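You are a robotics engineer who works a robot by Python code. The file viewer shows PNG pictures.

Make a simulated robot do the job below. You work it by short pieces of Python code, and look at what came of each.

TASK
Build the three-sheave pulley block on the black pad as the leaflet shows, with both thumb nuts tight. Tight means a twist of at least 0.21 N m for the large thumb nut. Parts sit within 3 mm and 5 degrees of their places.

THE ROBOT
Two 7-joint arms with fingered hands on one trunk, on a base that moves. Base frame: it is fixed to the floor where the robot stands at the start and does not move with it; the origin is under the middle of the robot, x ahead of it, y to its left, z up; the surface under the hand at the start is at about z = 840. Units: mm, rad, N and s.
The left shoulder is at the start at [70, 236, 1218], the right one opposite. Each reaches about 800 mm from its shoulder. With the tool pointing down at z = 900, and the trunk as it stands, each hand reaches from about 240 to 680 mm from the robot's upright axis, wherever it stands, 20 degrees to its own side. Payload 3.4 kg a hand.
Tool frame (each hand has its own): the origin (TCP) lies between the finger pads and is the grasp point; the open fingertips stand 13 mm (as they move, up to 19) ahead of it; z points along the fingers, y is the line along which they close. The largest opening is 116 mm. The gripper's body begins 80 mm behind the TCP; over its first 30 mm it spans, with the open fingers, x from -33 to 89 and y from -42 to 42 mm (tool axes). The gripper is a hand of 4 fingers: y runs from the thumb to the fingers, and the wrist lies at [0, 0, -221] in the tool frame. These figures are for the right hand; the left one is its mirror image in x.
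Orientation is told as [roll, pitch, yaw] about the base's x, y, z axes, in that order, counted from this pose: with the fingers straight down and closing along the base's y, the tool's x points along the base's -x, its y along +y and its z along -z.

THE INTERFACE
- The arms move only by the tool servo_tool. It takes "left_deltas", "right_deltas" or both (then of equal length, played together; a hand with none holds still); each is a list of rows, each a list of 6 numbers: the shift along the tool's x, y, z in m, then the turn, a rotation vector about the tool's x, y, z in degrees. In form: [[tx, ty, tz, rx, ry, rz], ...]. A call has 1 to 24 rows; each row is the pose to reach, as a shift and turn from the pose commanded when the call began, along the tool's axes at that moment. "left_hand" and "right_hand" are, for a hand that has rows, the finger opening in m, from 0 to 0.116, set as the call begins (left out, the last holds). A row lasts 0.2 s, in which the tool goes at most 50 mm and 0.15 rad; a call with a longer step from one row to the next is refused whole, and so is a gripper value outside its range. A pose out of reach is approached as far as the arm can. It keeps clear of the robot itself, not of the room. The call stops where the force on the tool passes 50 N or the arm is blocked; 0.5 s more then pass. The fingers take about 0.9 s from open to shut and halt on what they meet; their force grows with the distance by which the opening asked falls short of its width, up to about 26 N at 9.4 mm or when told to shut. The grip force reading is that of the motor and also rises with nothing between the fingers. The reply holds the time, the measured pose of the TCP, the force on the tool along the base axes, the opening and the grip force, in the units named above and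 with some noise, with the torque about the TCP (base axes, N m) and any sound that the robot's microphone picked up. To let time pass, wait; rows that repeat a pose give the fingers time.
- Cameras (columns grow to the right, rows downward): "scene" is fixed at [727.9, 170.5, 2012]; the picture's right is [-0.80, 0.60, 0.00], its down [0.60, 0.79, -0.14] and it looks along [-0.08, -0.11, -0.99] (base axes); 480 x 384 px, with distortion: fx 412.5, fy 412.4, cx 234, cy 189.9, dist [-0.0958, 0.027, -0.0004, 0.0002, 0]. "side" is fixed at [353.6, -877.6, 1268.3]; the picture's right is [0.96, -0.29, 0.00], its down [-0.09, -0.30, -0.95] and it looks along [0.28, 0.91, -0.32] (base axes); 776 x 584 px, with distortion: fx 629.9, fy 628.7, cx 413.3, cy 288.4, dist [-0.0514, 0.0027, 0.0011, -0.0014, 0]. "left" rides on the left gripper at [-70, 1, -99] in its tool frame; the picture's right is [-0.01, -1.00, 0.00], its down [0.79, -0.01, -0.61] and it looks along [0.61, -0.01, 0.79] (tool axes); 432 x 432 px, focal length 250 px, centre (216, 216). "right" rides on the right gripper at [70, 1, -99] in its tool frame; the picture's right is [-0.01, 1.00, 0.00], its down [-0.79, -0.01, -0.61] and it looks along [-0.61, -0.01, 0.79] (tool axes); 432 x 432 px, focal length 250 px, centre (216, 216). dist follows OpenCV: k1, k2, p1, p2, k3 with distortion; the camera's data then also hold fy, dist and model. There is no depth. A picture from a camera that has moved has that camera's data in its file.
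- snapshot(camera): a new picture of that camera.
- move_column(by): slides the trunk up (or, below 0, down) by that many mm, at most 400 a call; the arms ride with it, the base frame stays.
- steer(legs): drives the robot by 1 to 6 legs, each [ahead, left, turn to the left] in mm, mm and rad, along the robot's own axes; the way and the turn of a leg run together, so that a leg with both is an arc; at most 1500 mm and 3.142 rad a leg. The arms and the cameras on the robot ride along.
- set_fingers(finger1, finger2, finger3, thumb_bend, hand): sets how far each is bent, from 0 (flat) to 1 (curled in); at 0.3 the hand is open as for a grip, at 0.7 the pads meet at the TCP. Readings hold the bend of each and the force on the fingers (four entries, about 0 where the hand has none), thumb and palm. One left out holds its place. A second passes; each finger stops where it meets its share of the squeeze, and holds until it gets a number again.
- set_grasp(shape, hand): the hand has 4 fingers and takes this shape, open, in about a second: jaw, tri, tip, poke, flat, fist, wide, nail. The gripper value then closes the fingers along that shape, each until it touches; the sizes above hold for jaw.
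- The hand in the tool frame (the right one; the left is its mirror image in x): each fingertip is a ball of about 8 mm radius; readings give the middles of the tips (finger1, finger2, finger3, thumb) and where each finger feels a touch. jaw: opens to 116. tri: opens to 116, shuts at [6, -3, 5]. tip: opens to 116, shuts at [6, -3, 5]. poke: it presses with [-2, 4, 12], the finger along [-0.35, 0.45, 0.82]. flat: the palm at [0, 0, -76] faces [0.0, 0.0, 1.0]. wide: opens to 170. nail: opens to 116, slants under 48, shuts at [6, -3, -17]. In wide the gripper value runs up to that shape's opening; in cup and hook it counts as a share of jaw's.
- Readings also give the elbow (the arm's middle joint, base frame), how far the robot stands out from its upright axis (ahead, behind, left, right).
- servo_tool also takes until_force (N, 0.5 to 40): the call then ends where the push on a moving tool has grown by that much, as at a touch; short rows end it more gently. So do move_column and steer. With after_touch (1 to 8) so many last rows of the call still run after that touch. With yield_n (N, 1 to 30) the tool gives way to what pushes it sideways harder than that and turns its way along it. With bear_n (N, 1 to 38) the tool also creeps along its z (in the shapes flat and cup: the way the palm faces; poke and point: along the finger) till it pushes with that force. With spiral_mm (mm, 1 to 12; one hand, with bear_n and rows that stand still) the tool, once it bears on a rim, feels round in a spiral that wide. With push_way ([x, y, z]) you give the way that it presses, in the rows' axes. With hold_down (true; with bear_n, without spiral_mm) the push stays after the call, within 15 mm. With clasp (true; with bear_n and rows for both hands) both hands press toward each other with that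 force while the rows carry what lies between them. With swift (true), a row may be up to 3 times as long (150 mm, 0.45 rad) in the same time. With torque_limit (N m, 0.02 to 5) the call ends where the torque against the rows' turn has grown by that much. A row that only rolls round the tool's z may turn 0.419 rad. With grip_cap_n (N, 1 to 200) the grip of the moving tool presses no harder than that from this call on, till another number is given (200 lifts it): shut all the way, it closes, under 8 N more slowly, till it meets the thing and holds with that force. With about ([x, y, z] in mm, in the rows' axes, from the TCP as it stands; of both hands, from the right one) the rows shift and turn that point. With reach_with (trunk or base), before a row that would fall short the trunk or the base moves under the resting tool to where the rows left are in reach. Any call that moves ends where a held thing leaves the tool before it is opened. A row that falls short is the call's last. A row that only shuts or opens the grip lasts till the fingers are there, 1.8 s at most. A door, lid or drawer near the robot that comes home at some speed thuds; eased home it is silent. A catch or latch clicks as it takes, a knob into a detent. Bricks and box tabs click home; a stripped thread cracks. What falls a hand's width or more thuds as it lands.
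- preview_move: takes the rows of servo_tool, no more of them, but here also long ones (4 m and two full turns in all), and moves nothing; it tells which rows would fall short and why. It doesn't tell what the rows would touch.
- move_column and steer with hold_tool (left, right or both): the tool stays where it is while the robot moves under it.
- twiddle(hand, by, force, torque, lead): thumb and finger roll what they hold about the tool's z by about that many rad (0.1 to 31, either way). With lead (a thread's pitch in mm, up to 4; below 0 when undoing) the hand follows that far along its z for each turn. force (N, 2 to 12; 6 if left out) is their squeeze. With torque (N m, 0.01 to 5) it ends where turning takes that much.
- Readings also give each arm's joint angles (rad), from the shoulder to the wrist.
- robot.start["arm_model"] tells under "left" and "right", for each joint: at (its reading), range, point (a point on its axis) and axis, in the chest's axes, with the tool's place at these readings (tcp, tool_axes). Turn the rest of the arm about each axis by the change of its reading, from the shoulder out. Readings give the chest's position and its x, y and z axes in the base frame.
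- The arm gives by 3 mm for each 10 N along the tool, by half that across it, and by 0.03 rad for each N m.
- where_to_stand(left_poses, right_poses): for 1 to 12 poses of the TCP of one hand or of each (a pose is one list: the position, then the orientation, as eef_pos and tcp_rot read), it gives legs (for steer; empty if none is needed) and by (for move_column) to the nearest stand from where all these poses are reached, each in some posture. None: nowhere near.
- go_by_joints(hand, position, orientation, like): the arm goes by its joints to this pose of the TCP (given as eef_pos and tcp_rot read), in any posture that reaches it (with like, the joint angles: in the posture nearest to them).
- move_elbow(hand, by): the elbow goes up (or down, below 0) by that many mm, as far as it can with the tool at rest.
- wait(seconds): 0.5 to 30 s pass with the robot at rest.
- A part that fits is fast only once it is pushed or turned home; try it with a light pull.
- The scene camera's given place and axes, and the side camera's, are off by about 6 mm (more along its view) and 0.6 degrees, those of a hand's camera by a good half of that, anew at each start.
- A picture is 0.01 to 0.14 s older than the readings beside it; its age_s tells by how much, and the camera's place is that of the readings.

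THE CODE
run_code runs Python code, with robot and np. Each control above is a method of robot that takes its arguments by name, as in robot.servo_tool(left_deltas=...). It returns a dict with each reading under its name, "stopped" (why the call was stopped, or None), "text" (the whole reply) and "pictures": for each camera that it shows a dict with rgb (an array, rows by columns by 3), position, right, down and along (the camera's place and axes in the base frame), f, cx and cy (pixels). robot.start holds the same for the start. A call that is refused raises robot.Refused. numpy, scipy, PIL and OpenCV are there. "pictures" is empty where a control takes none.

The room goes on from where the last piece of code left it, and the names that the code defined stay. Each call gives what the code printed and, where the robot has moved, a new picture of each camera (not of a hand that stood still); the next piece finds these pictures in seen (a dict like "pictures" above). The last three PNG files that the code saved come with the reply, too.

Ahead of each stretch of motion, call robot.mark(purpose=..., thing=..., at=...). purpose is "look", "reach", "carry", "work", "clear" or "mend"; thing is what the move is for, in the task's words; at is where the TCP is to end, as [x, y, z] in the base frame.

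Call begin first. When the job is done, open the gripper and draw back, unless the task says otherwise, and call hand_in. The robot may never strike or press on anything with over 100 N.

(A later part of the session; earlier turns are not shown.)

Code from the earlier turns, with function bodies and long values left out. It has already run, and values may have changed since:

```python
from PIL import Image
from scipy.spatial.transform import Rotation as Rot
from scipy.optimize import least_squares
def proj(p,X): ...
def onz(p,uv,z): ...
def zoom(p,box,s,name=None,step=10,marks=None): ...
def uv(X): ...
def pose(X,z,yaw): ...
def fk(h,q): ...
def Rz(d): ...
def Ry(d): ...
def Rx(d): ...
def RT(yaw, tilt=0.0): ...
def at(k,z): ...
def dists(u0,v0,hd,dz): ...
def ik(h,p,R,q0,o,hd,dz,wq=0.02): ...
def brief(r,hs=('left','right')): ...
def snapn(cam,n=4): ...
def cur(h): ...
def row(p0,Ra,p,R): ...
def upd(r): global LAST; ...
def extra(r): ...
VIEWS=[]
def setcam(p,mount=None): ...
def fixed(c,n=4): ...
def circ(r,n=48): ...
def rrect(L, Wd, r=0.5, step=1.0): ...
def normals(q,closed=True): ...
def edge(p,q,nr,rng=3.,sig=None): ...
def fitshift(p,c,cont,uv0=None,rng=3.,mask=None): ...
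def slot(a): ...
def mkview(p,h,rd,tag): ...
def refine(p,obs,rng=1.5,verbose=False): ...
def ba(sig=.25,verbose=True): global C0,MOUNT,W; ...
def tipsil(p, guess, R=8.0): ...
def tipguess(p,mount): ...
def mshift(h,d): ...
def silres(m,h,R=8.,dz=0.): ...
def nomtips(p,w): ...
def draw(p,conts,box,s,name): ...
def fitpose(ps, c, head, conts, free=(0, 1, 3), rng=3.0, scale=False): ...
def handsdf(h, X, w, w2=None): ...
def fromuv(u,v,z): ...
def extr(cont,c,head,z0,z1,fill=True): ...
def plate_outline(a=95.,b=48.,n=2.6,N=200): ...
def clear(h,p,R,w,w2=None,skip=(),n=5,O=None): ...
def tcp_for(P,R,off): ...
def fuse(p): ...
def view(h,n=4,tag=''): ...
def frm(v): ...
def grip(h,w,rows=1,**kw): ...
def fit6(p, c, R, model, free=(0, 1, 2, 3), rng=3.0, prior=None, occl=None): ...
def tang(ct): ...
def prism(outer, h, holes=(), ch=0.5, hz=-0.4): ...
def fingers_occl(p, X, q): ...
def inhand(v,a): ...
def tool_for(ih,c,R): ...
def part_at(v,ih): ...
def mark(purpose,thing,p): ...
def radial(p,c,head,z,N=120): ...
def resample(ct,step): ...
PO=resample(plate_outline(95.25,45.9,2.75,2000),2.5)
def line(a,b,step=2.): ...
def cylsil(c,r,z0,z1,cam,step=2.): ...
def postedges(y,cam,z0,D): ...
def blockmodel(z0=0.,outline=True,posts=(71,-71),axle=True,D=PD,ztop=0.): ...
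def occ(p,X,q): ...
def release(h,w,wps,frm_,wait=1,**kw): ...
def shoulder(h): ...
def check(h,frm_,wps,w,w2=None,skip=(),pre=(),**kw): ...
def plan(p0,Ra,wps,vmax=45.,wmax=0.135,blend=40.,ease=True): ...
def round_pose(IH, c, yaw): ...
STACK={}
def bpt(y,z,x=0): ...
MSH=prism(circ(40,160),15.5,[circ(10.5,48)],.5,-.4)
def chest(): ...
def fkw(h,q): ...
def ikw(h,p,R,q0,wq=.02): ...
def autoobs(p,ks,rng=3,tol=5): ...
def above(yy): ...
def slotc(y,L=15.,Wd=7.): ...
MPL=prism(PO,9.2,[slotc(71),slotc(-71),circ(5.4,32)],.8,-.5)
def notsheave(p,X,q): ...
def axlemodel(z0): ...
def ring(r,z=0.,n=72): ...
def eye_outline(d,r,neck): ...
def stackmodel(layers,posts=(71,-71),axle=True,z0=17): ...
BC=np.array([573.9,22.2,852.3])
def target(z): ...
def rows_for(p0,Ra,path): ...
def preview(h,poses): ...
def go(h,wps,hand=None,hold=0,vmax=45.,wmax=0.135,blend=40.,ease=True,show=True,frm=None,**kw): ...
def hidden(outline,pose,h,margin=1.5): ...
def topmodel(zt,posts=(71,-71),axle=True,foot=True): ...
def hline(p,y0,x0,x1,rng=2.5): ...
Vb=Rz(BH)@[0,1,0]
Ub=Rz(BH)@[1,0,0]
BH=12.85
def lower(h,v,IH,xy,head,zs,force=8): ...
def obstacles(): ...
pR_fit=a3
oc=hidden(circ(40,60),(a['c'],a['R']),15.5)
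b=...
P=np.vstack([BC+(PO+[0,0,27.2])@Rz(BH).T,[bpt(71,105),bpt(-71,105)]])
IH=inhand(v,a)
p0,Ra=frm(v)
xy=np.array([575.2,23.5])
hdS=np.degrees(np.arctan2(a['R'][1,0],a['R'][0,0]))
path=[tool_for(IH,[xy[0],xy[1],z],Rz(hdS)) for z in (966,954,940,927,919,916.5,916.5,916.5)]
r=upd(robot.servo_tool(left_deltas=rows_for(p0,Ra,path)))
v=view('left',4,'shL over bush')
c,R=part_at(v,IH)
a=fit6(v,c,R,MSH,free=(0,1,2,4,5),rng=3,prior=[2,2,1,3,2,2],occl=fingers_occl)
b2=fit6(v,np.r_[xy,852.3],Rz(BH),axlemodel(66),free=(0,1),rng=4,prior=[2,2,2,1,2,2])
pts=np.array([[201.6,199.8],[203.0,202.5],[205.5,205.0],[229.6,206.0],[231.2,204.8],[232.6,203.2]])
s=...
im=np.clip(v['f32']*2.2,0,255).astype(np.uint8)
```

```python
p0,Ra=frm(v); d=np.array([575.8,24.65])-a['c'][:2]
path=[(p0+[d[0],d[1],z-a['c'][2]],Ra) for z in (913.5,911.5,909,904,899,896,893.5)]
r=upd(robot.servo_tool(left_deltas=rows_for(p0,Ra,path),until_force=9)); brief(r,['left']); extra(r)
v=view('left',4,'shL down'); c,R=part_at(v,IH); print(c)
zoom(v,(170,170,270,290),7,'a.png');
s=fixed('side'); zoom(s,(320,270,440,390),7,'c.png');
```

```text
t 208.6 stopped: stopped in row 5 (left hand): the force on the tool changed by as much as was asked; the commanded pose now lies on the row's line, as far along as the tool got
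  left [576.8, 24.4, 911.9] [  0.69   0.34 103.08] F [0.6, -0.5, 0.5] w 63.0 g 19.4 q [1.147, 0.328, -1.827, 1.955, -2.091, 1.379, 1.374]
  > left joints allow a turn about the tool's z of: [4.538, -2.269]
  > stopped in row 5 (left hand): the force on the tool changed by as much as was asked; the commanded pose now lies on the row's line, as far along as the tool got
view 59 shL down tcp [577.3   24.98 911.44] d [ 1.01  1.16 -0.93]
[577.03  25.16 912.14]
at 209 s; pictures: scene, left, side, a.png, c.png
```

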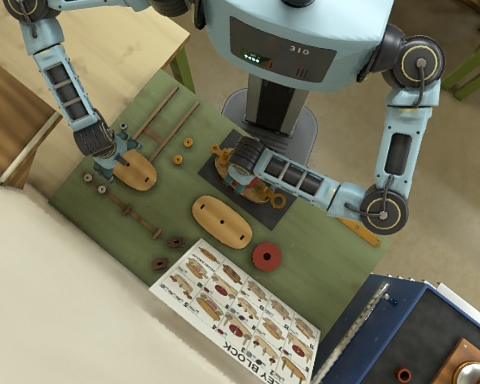

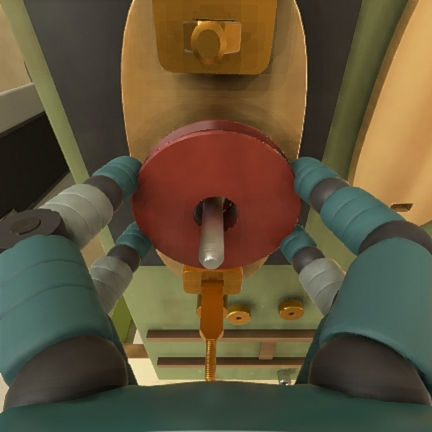

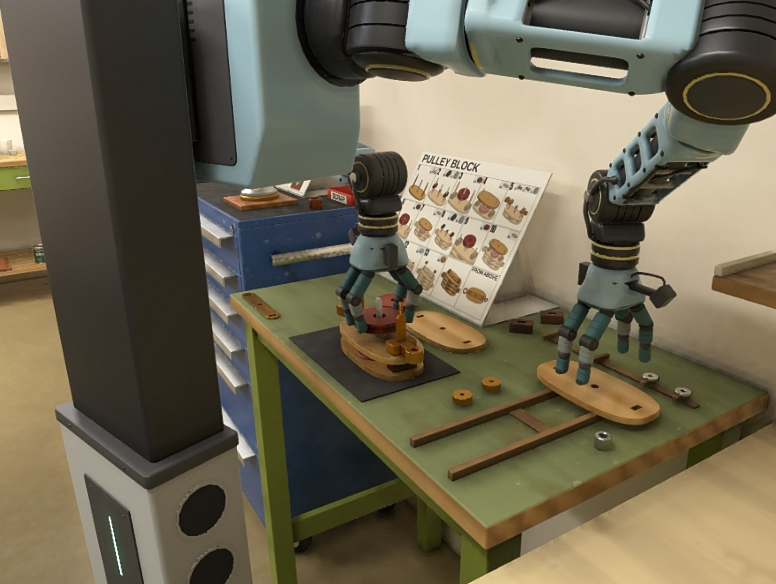

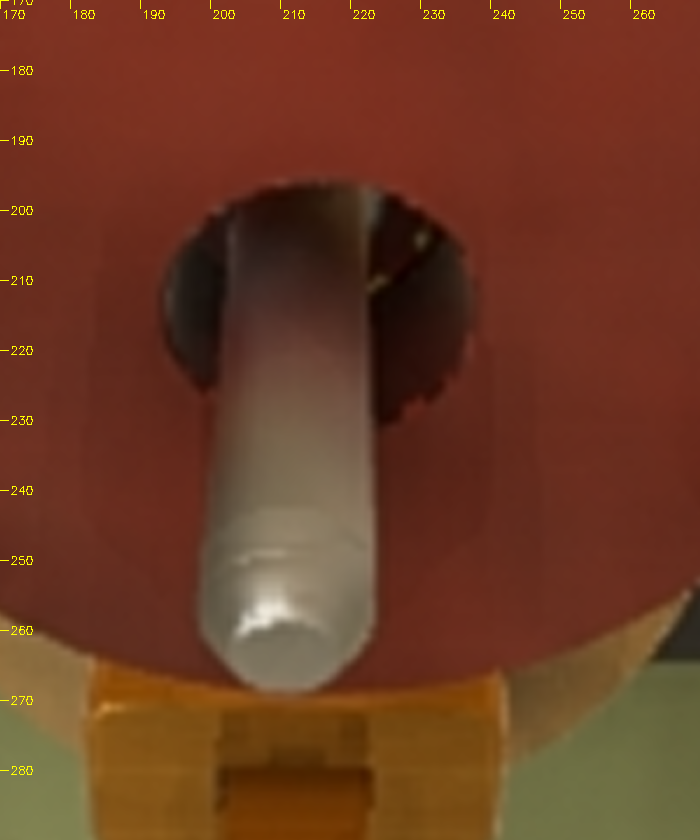

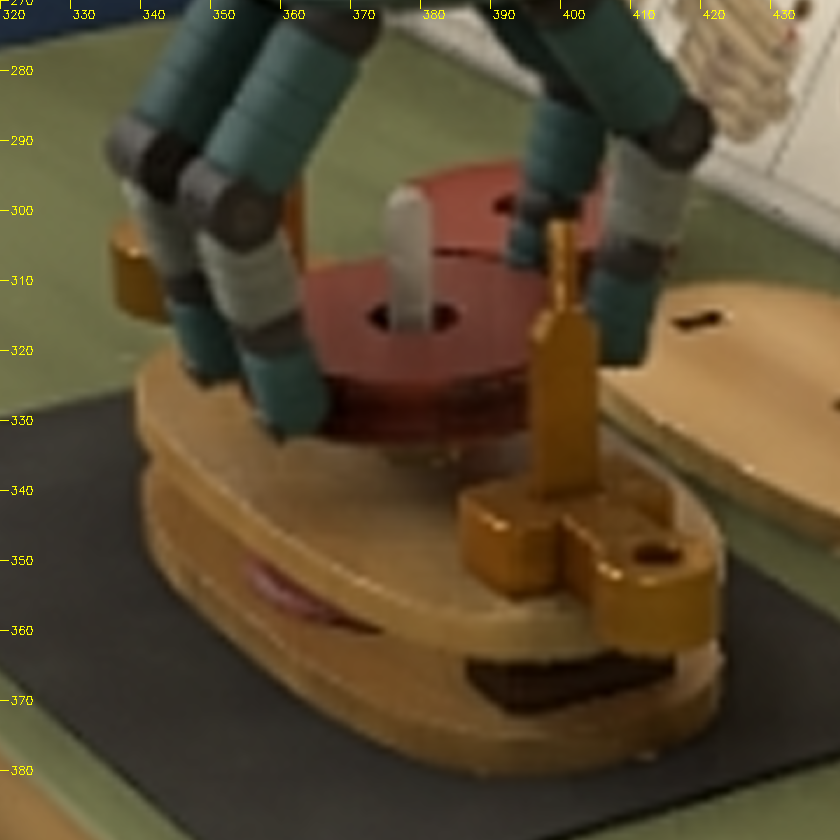

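```python
a=fit6(v,c,R,MSH,free=(0,1,2,4,5),rng=3,prior=[2,2,1,3,2,2],occl=fingers_occl); print(c,a['c'],a['x'],a['e'],a['n'])
b2=fit6(v,np.r_[575.7,24.2,852.3],Rz(BH),axlemodel(64),free=(0,1),rng=4,prior=[2,2,2,1,2,2]); print('axle',b2['c'],b2['e'],b2['n'])
for z in (940.5,941.5): print('tip',onz(v,[210.7,263.5],z))
im=np.clip(v['f32']*2.2,0,255).astype(np.uint8)
zoom(im,(190,190,245,235),16,'a.png',step=5);
zoom(v,(175,10,245,80),10,'b.png',step=5);
zoom(v,(190,240,240,280),16,'c.png',step=5);
print(r['text'])
```

```text
[577.03  25.16 912.14] [577.12  25.03 912.13] [ 0.09 -0.13 -0.01  0.   -0.09 -0.24] 0.2579546237448036 220
axle [575.9   23.78 852.3 ] 0.13089577718963813 40
tip [576.23  21.95 940.5 ]
tip [576.01  23.06 941.5 ]
clock: 208.6
left_eef_pos: [576.8, 24.4, 911.9]
left_tcp_rot: [0.012, 0.006, 1.799]
left_ft_force: [0.6, -0.5, 0.5]
left_ft_torque: [-0.04, -0.02, -0.01]
left_width: 63.0
left_grip_force: 19.4
left_shape: tip
left_bend: [0.48, 0.48, 0.48, 0.48]
left_finger forces: [18.4, 18.9, 17.8, 0.0, 19.3, 0.1]
left_fingertips: [[-19.5, 40.2, 5.1], [18.6, 40.3, 5.3], [19.7, -39.9, 5.3], [-19.2, -38.9, 3.6]]
left_touch: [[-16.8, 36.7, 4.6], [17.0, 34.9, 5.1], [17.8, -35.6, 4.5], [-18.7, -35.1, 4.3]]
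left_joint angles: [1.147, 0.328, -1.827, 1.955, -2.091, 1.379, 1.374]
left_elbow: [435.4, 282.8, 1203.0]
right_eef_pos: [826.7, -215.2, 906.4]
right_tcp_rot: [0.003, 0.001, 1.832]
right_ft_force: [-0.2, 0.4, -0.2]
right_ft_torque: [-0.02, -0.01, -0.02]
right_width: 104.1
right_grip_force: 0.1
right_shape: tip
right_bend: [0.34, 0.34, 0.34, 0.34]
right_finger forces: [0.0, 0.0, 0.0, 0.0, 0.0, 0.0]
right_fingertips: [[18.7, 60.0, 4.5], [-18.6, 60.3, 5.2], [-18.6, -60.2, 4.8], [18.8, -59.3, 5.3]]
right_joint angles: [1.372, 1.319, -1.99, 1.984, -1.897, 1.04, 1.089]
right_elbow: [740.8, -459.5, 1290.8]
left joints allow a turn about the tool's z of: [4.538, -2.269]
trunk travel left (down, up): [-828.0, 112.0]
robot x, y, heading: [337.5, -136.6, 0.59]
stands out: [440.0, 263.0, 356.0, 564.0]
chest position: [339.5, -133.7, 1321.9]
chest axes: [[0.8352, 0.55, -0.0023], [-0.55, 0.8352, 0.0012], [0.0026, 0.0002, 1.0]]
stopped in row 5 (left hand): the force on the tool changed by as much as was asked; the commanded pose now lies on the row's line, as far along as the tool got
at 209 s; pictures: a.png, b.png, c.png
```

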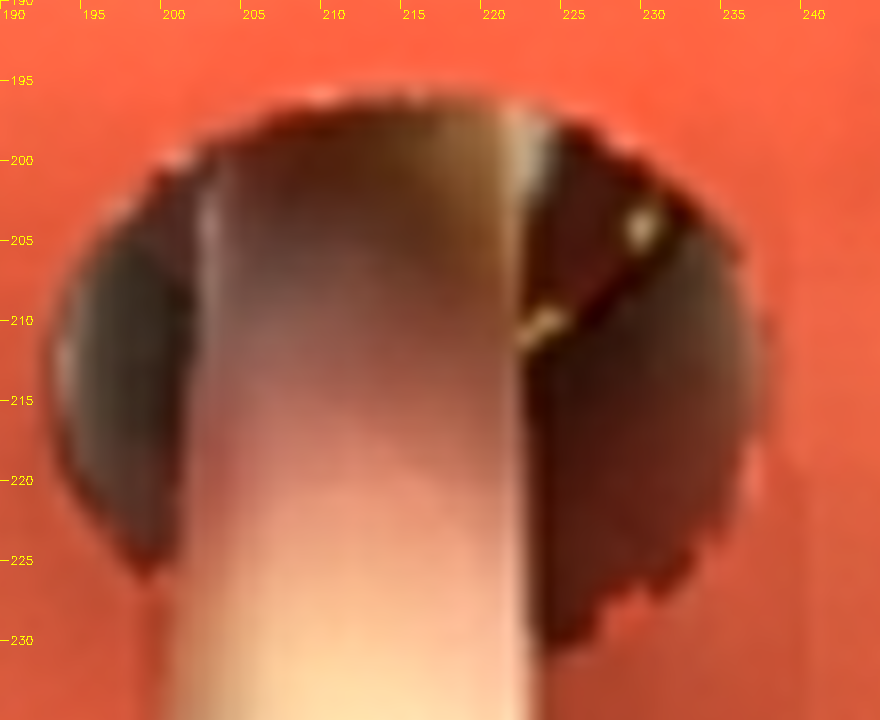

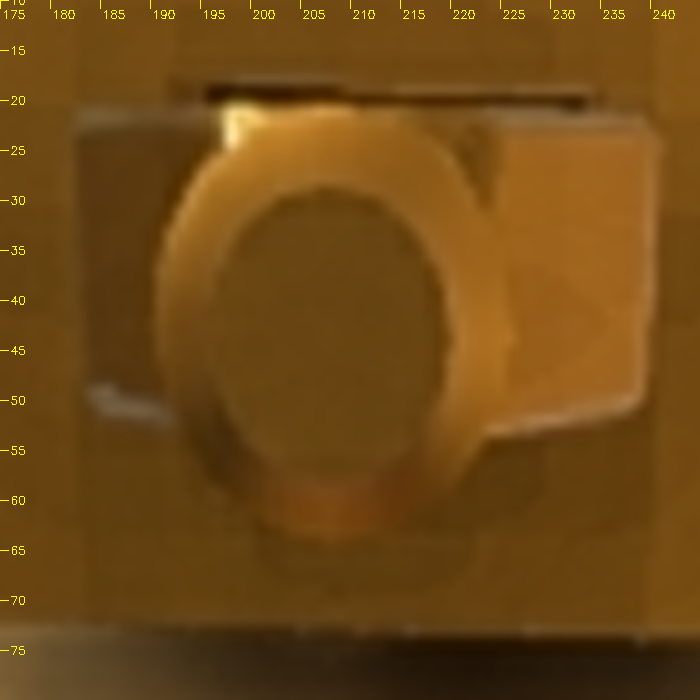

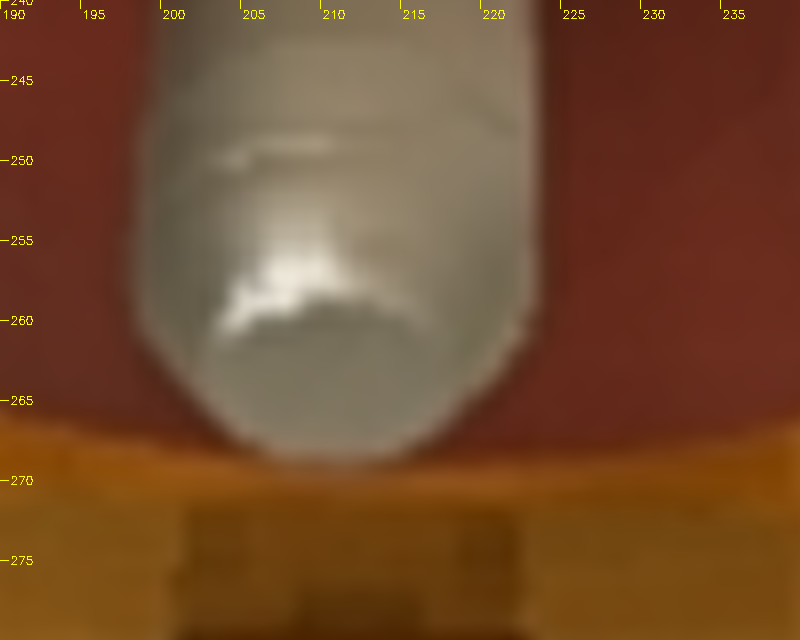

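```python
print('stud',onz(v,[208,43.3],957.3)-71*Vb)
p0,Ra=frm(v); d=np.array([-1.3,-1.0])
path=[(p0+[d[0],d[1],z],Ra) for z in (1.5,1.5,0.7)]
r=upd(robot.servo_tool(left_deltas=rows_for(p0,Ra,path))); brief(r,['left'])
v=view('left',4,'shL shifted'); c,R=part_at(v,IH)
a=fit6(v,c,R,MSH,free=(0,1,2,4,5),rng=3,prior=[2,2,1,3,2,2],occl=fingers_occl); print(c,a['c'],a['x'],a['e'],a['n'])
b2=fit6(v,np.r_[575.7,24.0,852.3],Rz(BH),axlemodel(64),free=(0,1),rng=4,prior=[2,2,2,1,2,2]); print('axle',b2['c'],b2['e'],b2['n'])
im=np.clip(v['f32']*2.2,0,255).astype(np.uint8)
zoom(im,(190,190,245,235),16,'a.png',step=5);
zoom(v,(180,10,250,80),10,'b.png',step=5);
```

```text
stud [576.05  23.88 957.3 ]
t 209.8 stopped: None
  left [575.3, 23.4, 911.4] [  0.57   0.34 103.08] F [0.0, 0.1, 1.4] w 63.0 g 20.1 q [1.145, 0.328, -1.829, 1.962, -2.096, 1.381, 1.382]
view 60 shL shifted tcp [575.7   23.4  910.89] d [ 0.8   0.   -1.02]
[575.42  23.57 911.59] [575.57  23.46 911.6 ] [ 0.15 -0.11  0.01  0.   -0.02 -0.02] 0.28081965786865737 220
axle [576.41  23.26 852.3 ] 0.16091701004521058 40
at 210 s; pictures: scene, side, a.png, b.png
```

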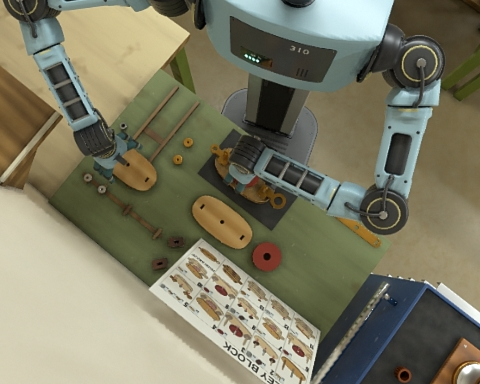

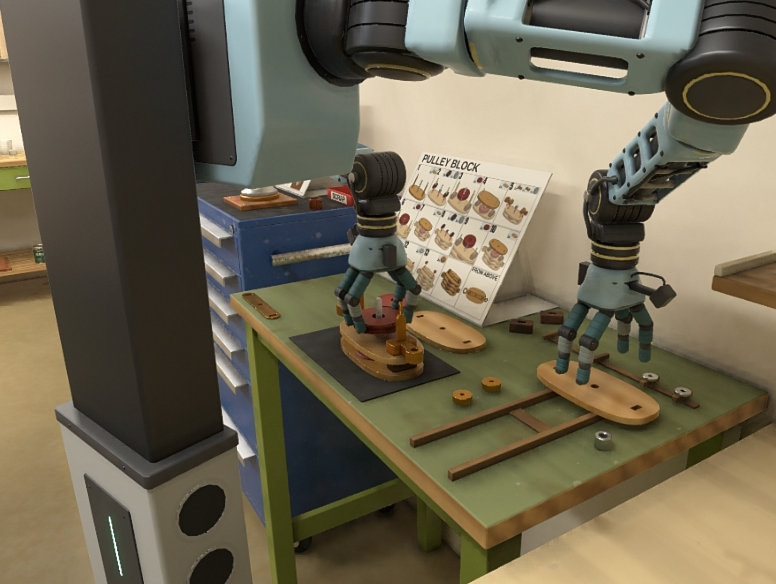

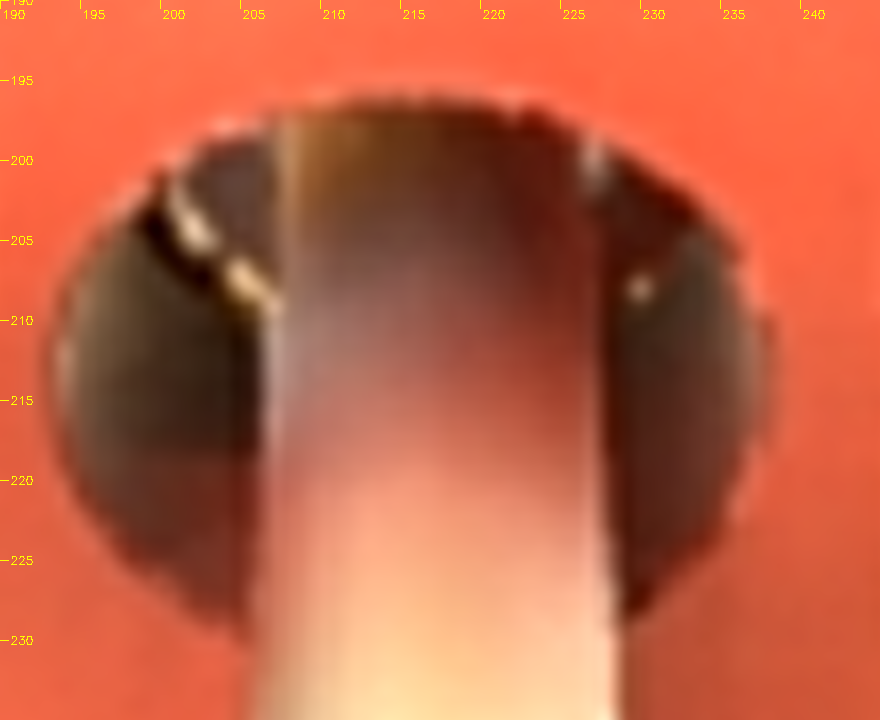

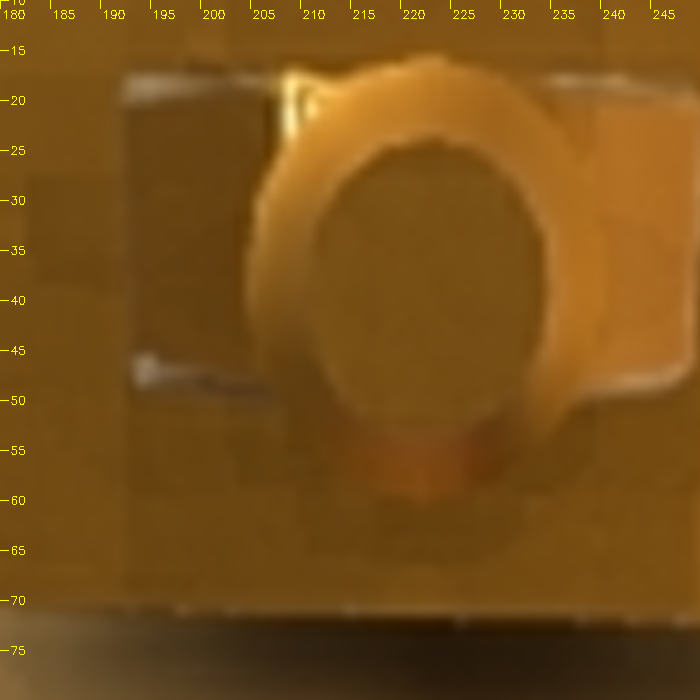

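```python
p0,Ra=frm(v); d=np.array([0.35,0.05])
path=[(p0+[d[0],d[1],z-a['c'][2]],Ra) for z in (910.6,909.3,907.5,904,899,896,893.5)]
r=upd(robot.servo_tool(left_deltas=rows_for(p0,Ra,path),until_force=9)); brief(r,['left']); extra(r)
v=view('left',4,'shL down'); c,R=part_at(v,IH); print(c)
zoom(v,(170,170,270,290),7,'a.png');
```

```text
t 211.3 stopped: stopped in row 5 (left hand): the force on the tool changed by as much as was asked; the commanded pose now lies on the row's line, as far along as the tool got
  left [575.7, 24.0, 910.5] [  0.57   0.34 102.96] F [-0.2, 1.3, 2.1] w 63.0 g 19.9 q [1.143, 0.326, -1.827, 1.957, -2.096, 1.381, 1.379]
  > left joints allow a turn about the tool's z of: [4.538, -2.269]
  > stopped in row 5 (left hand): the force on the tool changed by as much as was asked; the commanded pose now lies on the row's line, as far along as the tool got
view 61 shL down tcp [576.36  24.02 910.27] d [ 1.32  0.04 -0.46]
[576.08  24.19 910.98]
at 211 s; pictures: scene, side, a.png
```

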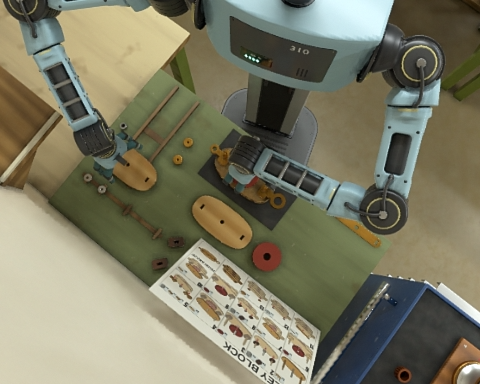

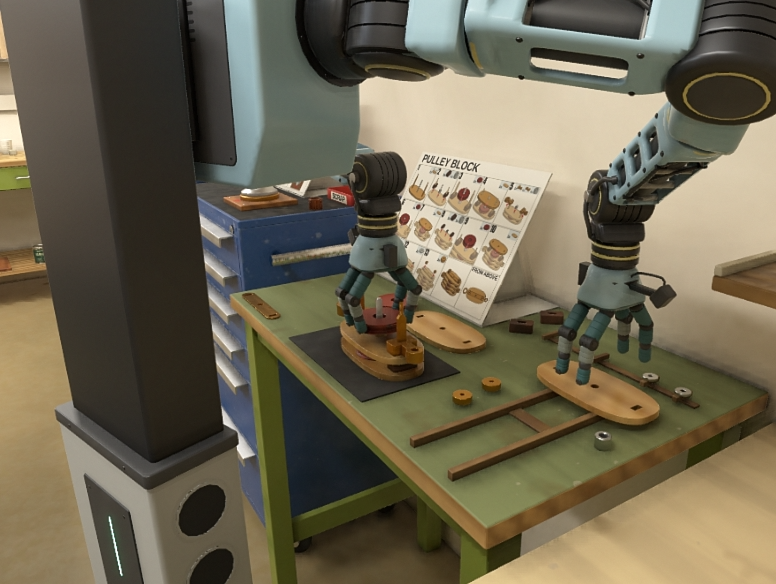

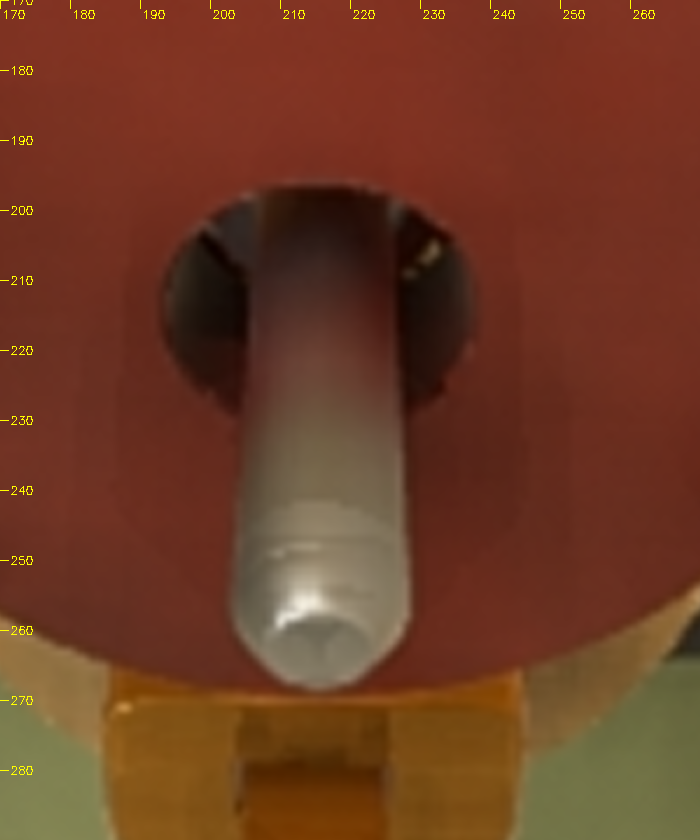

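```python
print(r['left_ft_torque'], r['left_ft_force'])
a=fit6(v,c,R,MSH,free=(0,1,2,4,5),rng=3,prior=[2,2,1,3,2,2],occl=fingers_occl); print(c,a['c'],a['x'],a['e'],a['n'],np.degrees(Rot.from_matrix(a['R']).as_rotvec()))
b2=fit6(v,np.r_[575.7,24.0,852.3],Rz(BH),axlemodel(64),free=(0,1),rng=4,prior=[2,2,2,1,2,2]); print('axle',b2['c'],b2['e'],b2['n'])
im=np.clip(v['f32']*2.6,0,255).astype(np.uint8)
zoom(im,(190,190,245,235),16,'a.png',step=5);
zoom(v,(180,10,250,80),10,'b.png',step=5);
for i in (27,28,29,30,31):
    vv=VIEWS[i]; print(i,vv['tp'])
ims=[zoom(np.clip(VIEWS[i]['f32']*2.2,0,255).astype(np.uint8),(185,175,245,235),7,None,step=10) for i in (28,29,30,31)]
Image.fromarray(np.vstack([np.hstack(ims[:2]),np.hstack(ims[2:])])).save('c.png')
```

```text
[-0.04, 0.01, 0.03] [-0.2, 1.3, 2.1]
[576.08  24.19 910.98] [576.14  23.95 911.15] [ 0.05 -0.24  0.17  0.   -0.04 -0.33] 0.235900614911814 228 [-0.05 -0.35 -0.06]
axle [576.55  23.9  852.3 ] 0.12651565816430244 40
27 [574.13  23.05 888.61]
28 [574.68  22.72 883.39]
29 [574.68  22.72 883.39]
30 [573.81  22.53 882.69]
31 [573.49  21.36 867.04]
at 211 s; pictures: a.png, b.png, c.png
```

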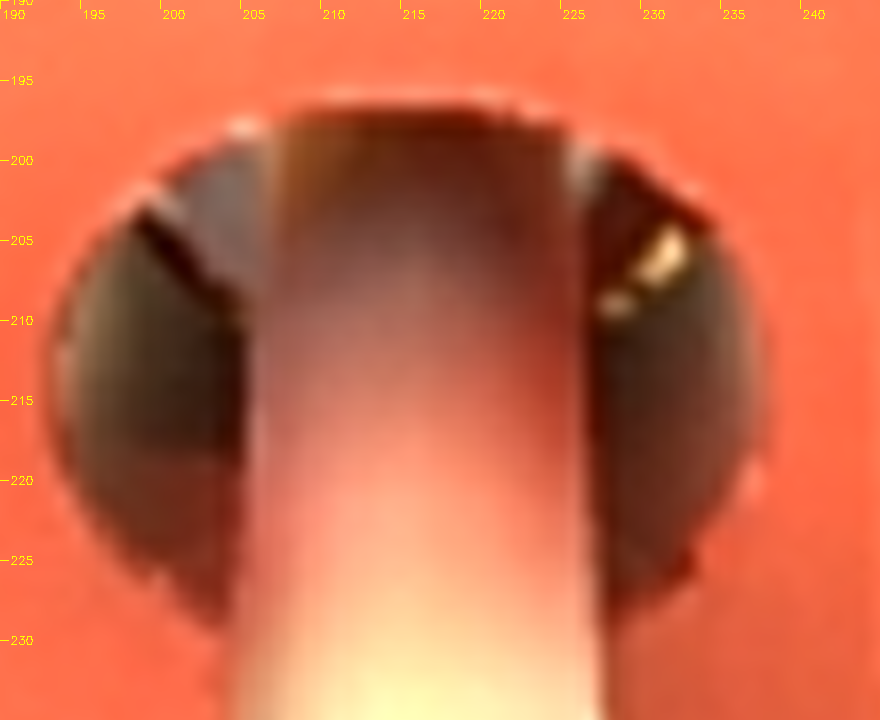

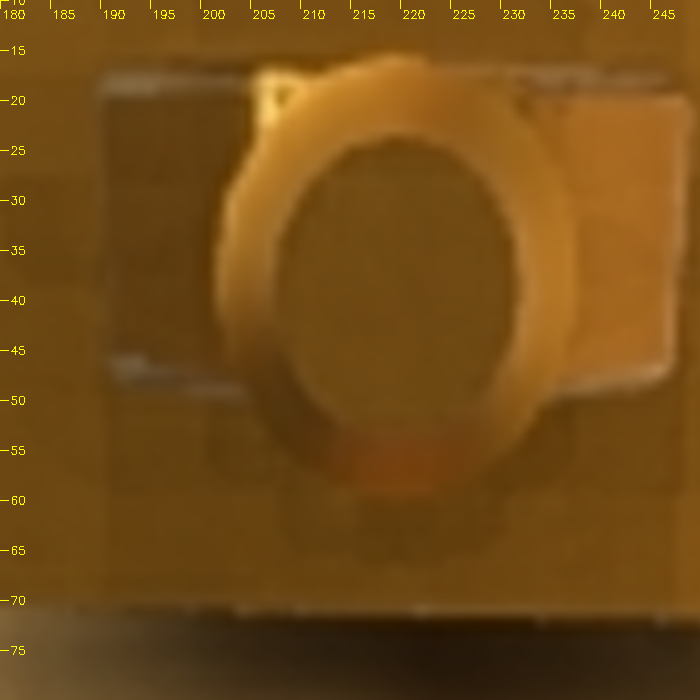

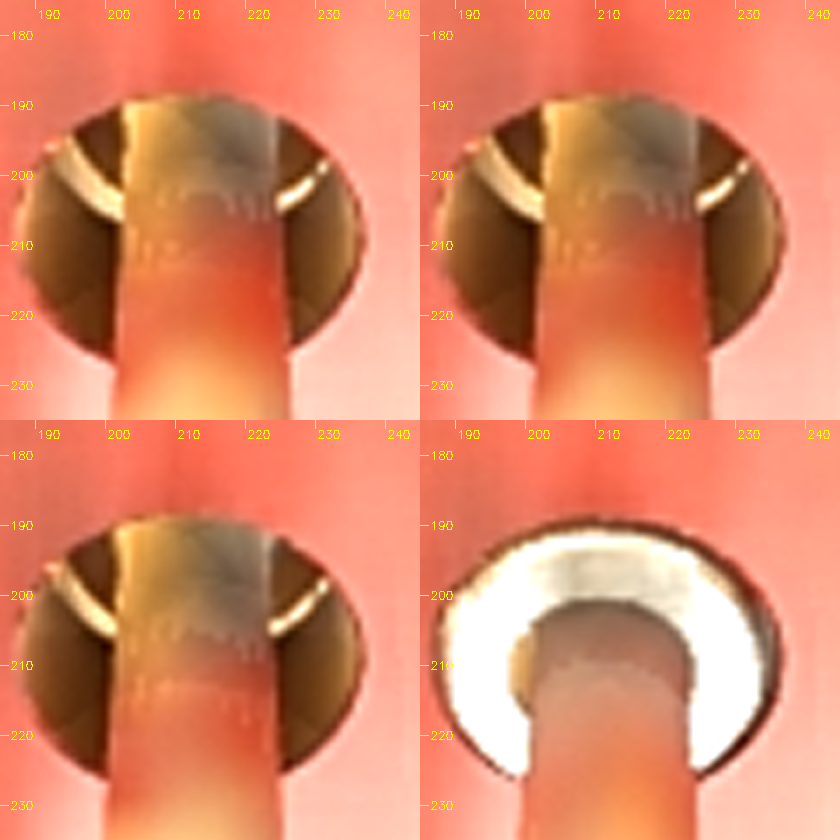

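```python
p0,Ra=frm(v); d=0.6*Vb+0.15*Ub
path=[(p0+[d[0],d[1],z-a['c'][2]],Ra) for z in (911.3,910.3,909,907.5,905.5,903,899,896,893.5)]
r=upd(robot.servo_tool(left_deltas=rows_for(p0,Ra,path),until_force=12)); brief(r,['left']); extra(r)
v=view('left',4,'shL down'); c,R=part_at(v,IH); print(c)
zoom(v,(170,170,270,290),7,'a.png');
```

```text
t 213.2 stopped: stopped in row 7 (left hand): the force on the tool changed by as much as was asked; the commanded pose now lies on the row's line, as far along as the tool got
  left [575.7, 24.3, 910.4] [  0.34   0.4  103.02] F [1.1, -0.2, 0.6] w 62.7 g 19.6 q [1.141, 0.332, -1.827, 1.962, -2.103, 1.379, 1.381]
  > left joints allow a turn about the tool's z of: [4.538, -2.269]
  > stopped in row 7 (left hand): the force on the tool changed by as much as was asked; the commanded pose now lies on the row's line, as far along as the tool got
view 62 shL down tcp [575.92  24.27 910.09] d [ 0.45 -0.06 -0.62]
[575.64  24.44 910.79]
at 213 s; pictures: scene, side, a.png
```

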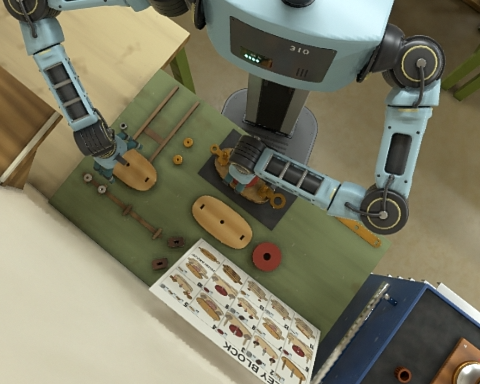

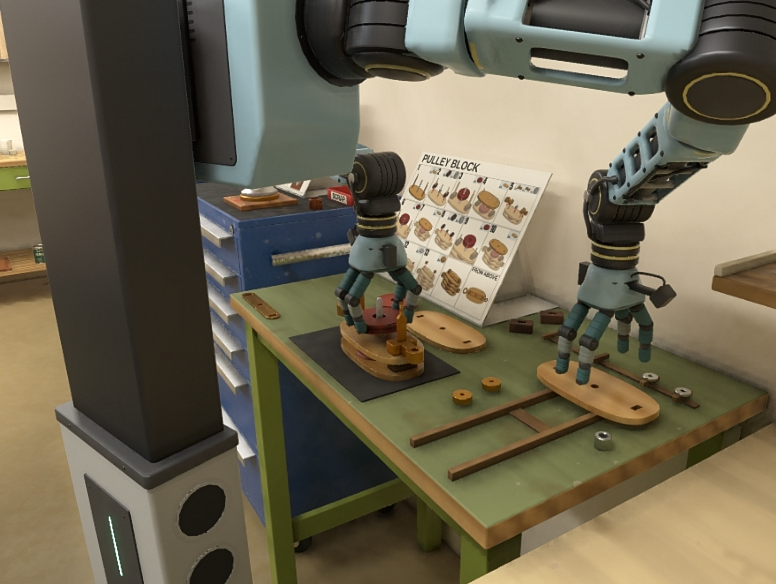

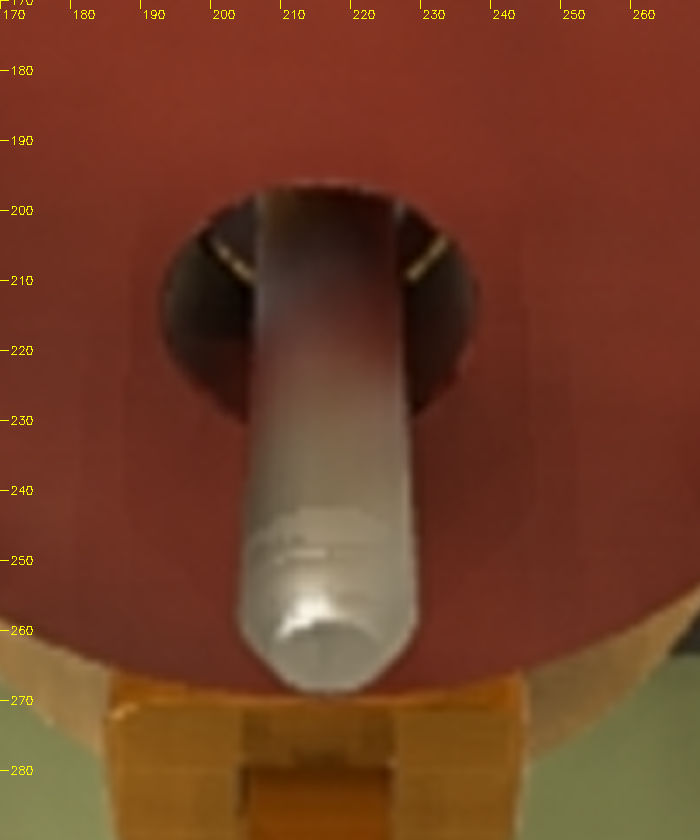

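```python
p0,Ra=frm(v); c,R=part_at(v,IH); d=0.3*Ub-0.15*Vb
seq=[(0,2),(-0.6,4.5),(-1.3,7),(-2,9.5),(-2.5,12),(-3,9.5),(-3.5,7),(-4.5,4.5),(-7,2),(-11,0),(-14.5,0),(-17,0)]
path=[]
for dz,tw in seq:
    Rt=Rz(tw)@Ra; path.append((c+d+[0,0,dz]-Rt@IH[0],Rt))
r=upd(robot.servo_tool(left_deltas=rows_for(p0,Ra,path),until_force=12)); brief(r,['left']); extra(r)
v=view('left',4,'shL twist'); c,R=part_at(v,IH); print(c)
zoom(v,(170,170,270,290),7,'a.png');
```

```text
t 215.9 stopped: None
  left [576.2, 23.2, 894.1] [  0.34   0.4  103.02] F [0.3, 0.4, 1.6] w 62.7 g 19.6 q [1.112, 0.323, -1.845, 1.92, -2.129, 1.351, 1.363]
  > left joints allow a turn about the tool's z of: [4.538, -2.269]
view 63 shL twist tcp [576.88  23.66 893.62] d [ 1.35  0.92 -0.95]
[576.6   23.84 894.33]
at 216 s; pictures: scene, left, side, a.png
```

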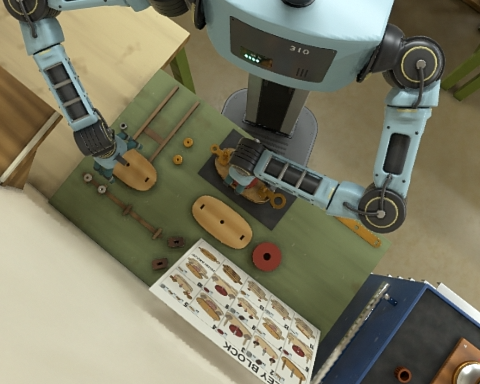

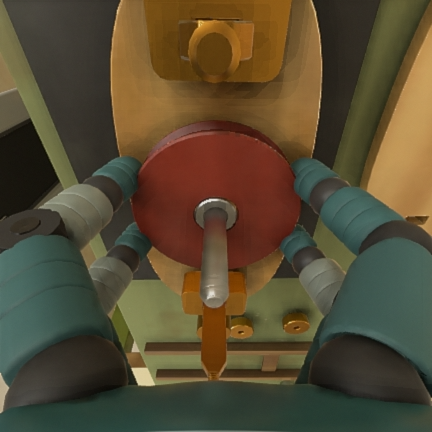

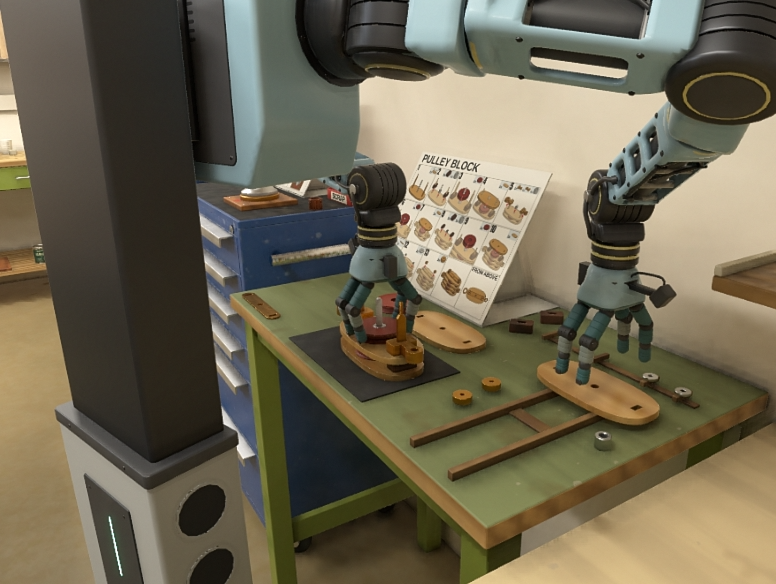

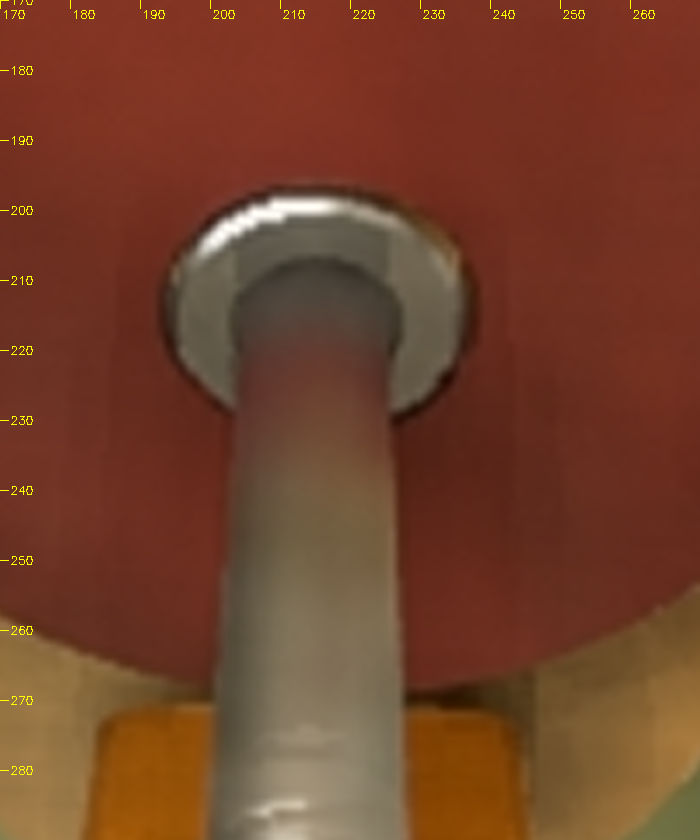

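```python
STACK['sh2']=lambda:extr(circ(40,100),BC,0,879.7,895.2)
p0,Ra=frm(v); RsM=RT(103); GsM=np.array([663.2,240.,853.9])
wl=[(p0+[0,0,95],Ra),(np.array([640,170,985.]),RsM),(GsM+[0,0,45],RsM)]
check('left',(p0,Ra),wl,88,88,skip=('sh2',),vmax=42,blend=25)
print(clear('left',GsM,RsM,88,88))
path=plan(p0,Ra,wl,vmax=42,blend=25); print([ (np.round(p).tolist(),clear('left',p,R,88,88,n=1)) for p,R in path[:7]])
```

```text
12 rows; reach 344 467 clear [((18.2, 'tipL', 'dist+1+1'), 4), ((21.0, 'p1', 'dist+1+1'), 0), ((23.5, 'tipL', 'dist-1+1'), 5)]
every row is in reach
[(7.3, 'shM', 'dist+1-1'), (12.2, 'leaflet', 'dist+1-1'), (47.4, 'pM', 'dist-1-1'), (64.2, 'E', 'prox-1+1'), (90.8, 'p1', 'dist-1+1')]
[([577.0, 24.0, 912.0], [(9.4, 'sh2', 'dist-1+1')]), ([577.0, 24.0, 945.0], [(38.9, 'sh2', 'dist+1+1')]), ([579.0, 28.0, 981.0], [(47.1, 'axle', 'dist-1+1')]), ([592.0, 59.0, 988.0], [(30.7, 'tipL', 'dist+1+1')]), ([609.0, 97.0, 987.0], [(18.2, 'tipL', 'dist+1+1')]), ([625.0, 135.0, 986.0], [(23.5, 'tipL', 'dist-1+1')]), ([640.0, 171.0, 979.0], [(51.6, 'tipL', 'dist-1+1')])]
at 216 s; pictures: scene, side
```

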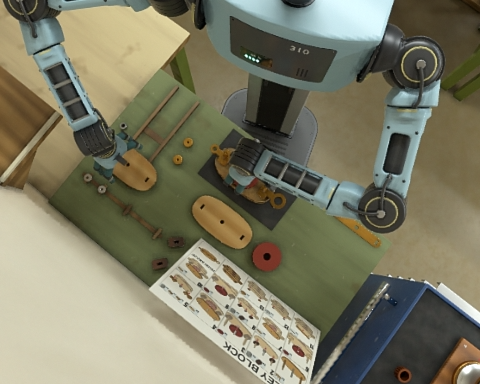

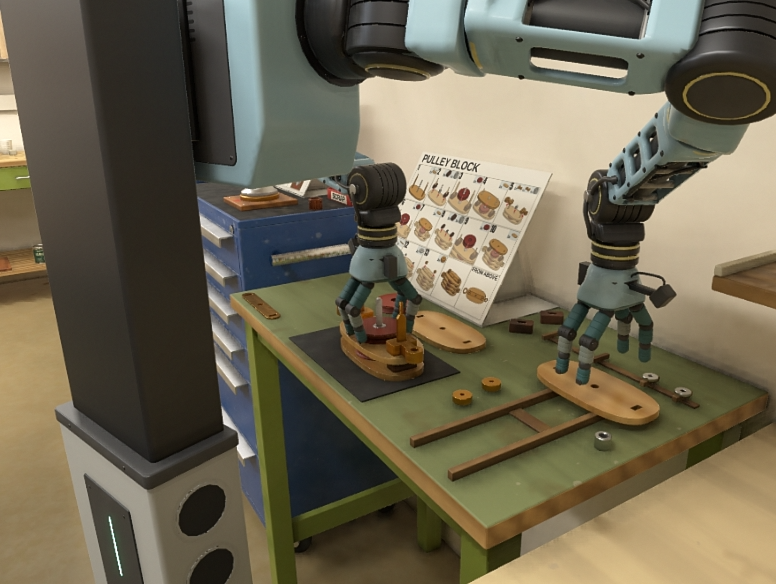

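```python
mark('clear','sheave',wl[-1][0])
r=release('left',88,wl,(p0,Ra),wait=2,vmax=42,blend=25)
if not r['stopped']:
    vr=view('right',4,'pre pR')
    a=fit6(vr,pR_fit['c'],pR_fit['R'],MPL,free=(0,1,2,3),rng=3,occl=fingers_occl); print(a['c'],a['e'],a['n'],a['head'])
    RpR=RT(a['head']+90); GpR=tcp_for([a['c'][0],a['c'][1],861.3-4.3],RpR,[-6,0,5]); print(GpR)
    mark('reach','cheek plate',GpR)
    r=go('right',[(GpR,RpR)],frm=frm(vr),vmax=14,hold=2)
    v=view('right',4,'at pR')
    a=fit6(v,a['c'],a['R'],MPL,free=(0,1,2,3),rng=3,occl=fingers_occl); print(a['c'],a['e'],a['n'],a['head'],inhand(v,a)[0])
    s=fixed('side'); zoom(s,(520,320,680,450),6,'c.png');
```

```text
t 220.1 stopped: None
  left [662.0, 238.6, 896.6] [  0.    -0.4  102.85] F [0.0, 0.3, 0.0] w 87.7 g 0.1 q [1.197, 0.564, -1.693, 1.492, -1.883, 1.234, 0.646]
  > left joints allow a turn about the tool's z of: [3.665, -2.443]
view 64 pre pR tcp [ 826.36 -214.8   906.73] d [-0.29  0.4   0.47]
[ 822.86 -205.86  862.42] 0.2826759198937009 311 15.16422120506041
[ 824.43 -211.65  862.  ]
t 221.5 stopped: None
  right [823.8, -211.1, 861.9] [  0.17   0.06 104.97] F [0.2, -0.3, -0.6] w 104.1 g 0.0 q [1.269, 1.22, -2.014, 1.874, -1.95, 0.927, 1.129]
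  err [-0.63  0.55 -0.1 ] [-0.1   0.15 -0.2 ]
view 65 at pR tcp [ 824.02 -211.09  861.74] d [ 0.44  0.02 -0.32]
[ 823.7  -205.19  862.66] 0.25319528375119355 305 15.08444017755122 [-5.79 -1.21 -0.92]
at 222 s; pictures: scene, right, left, side, c.png
```

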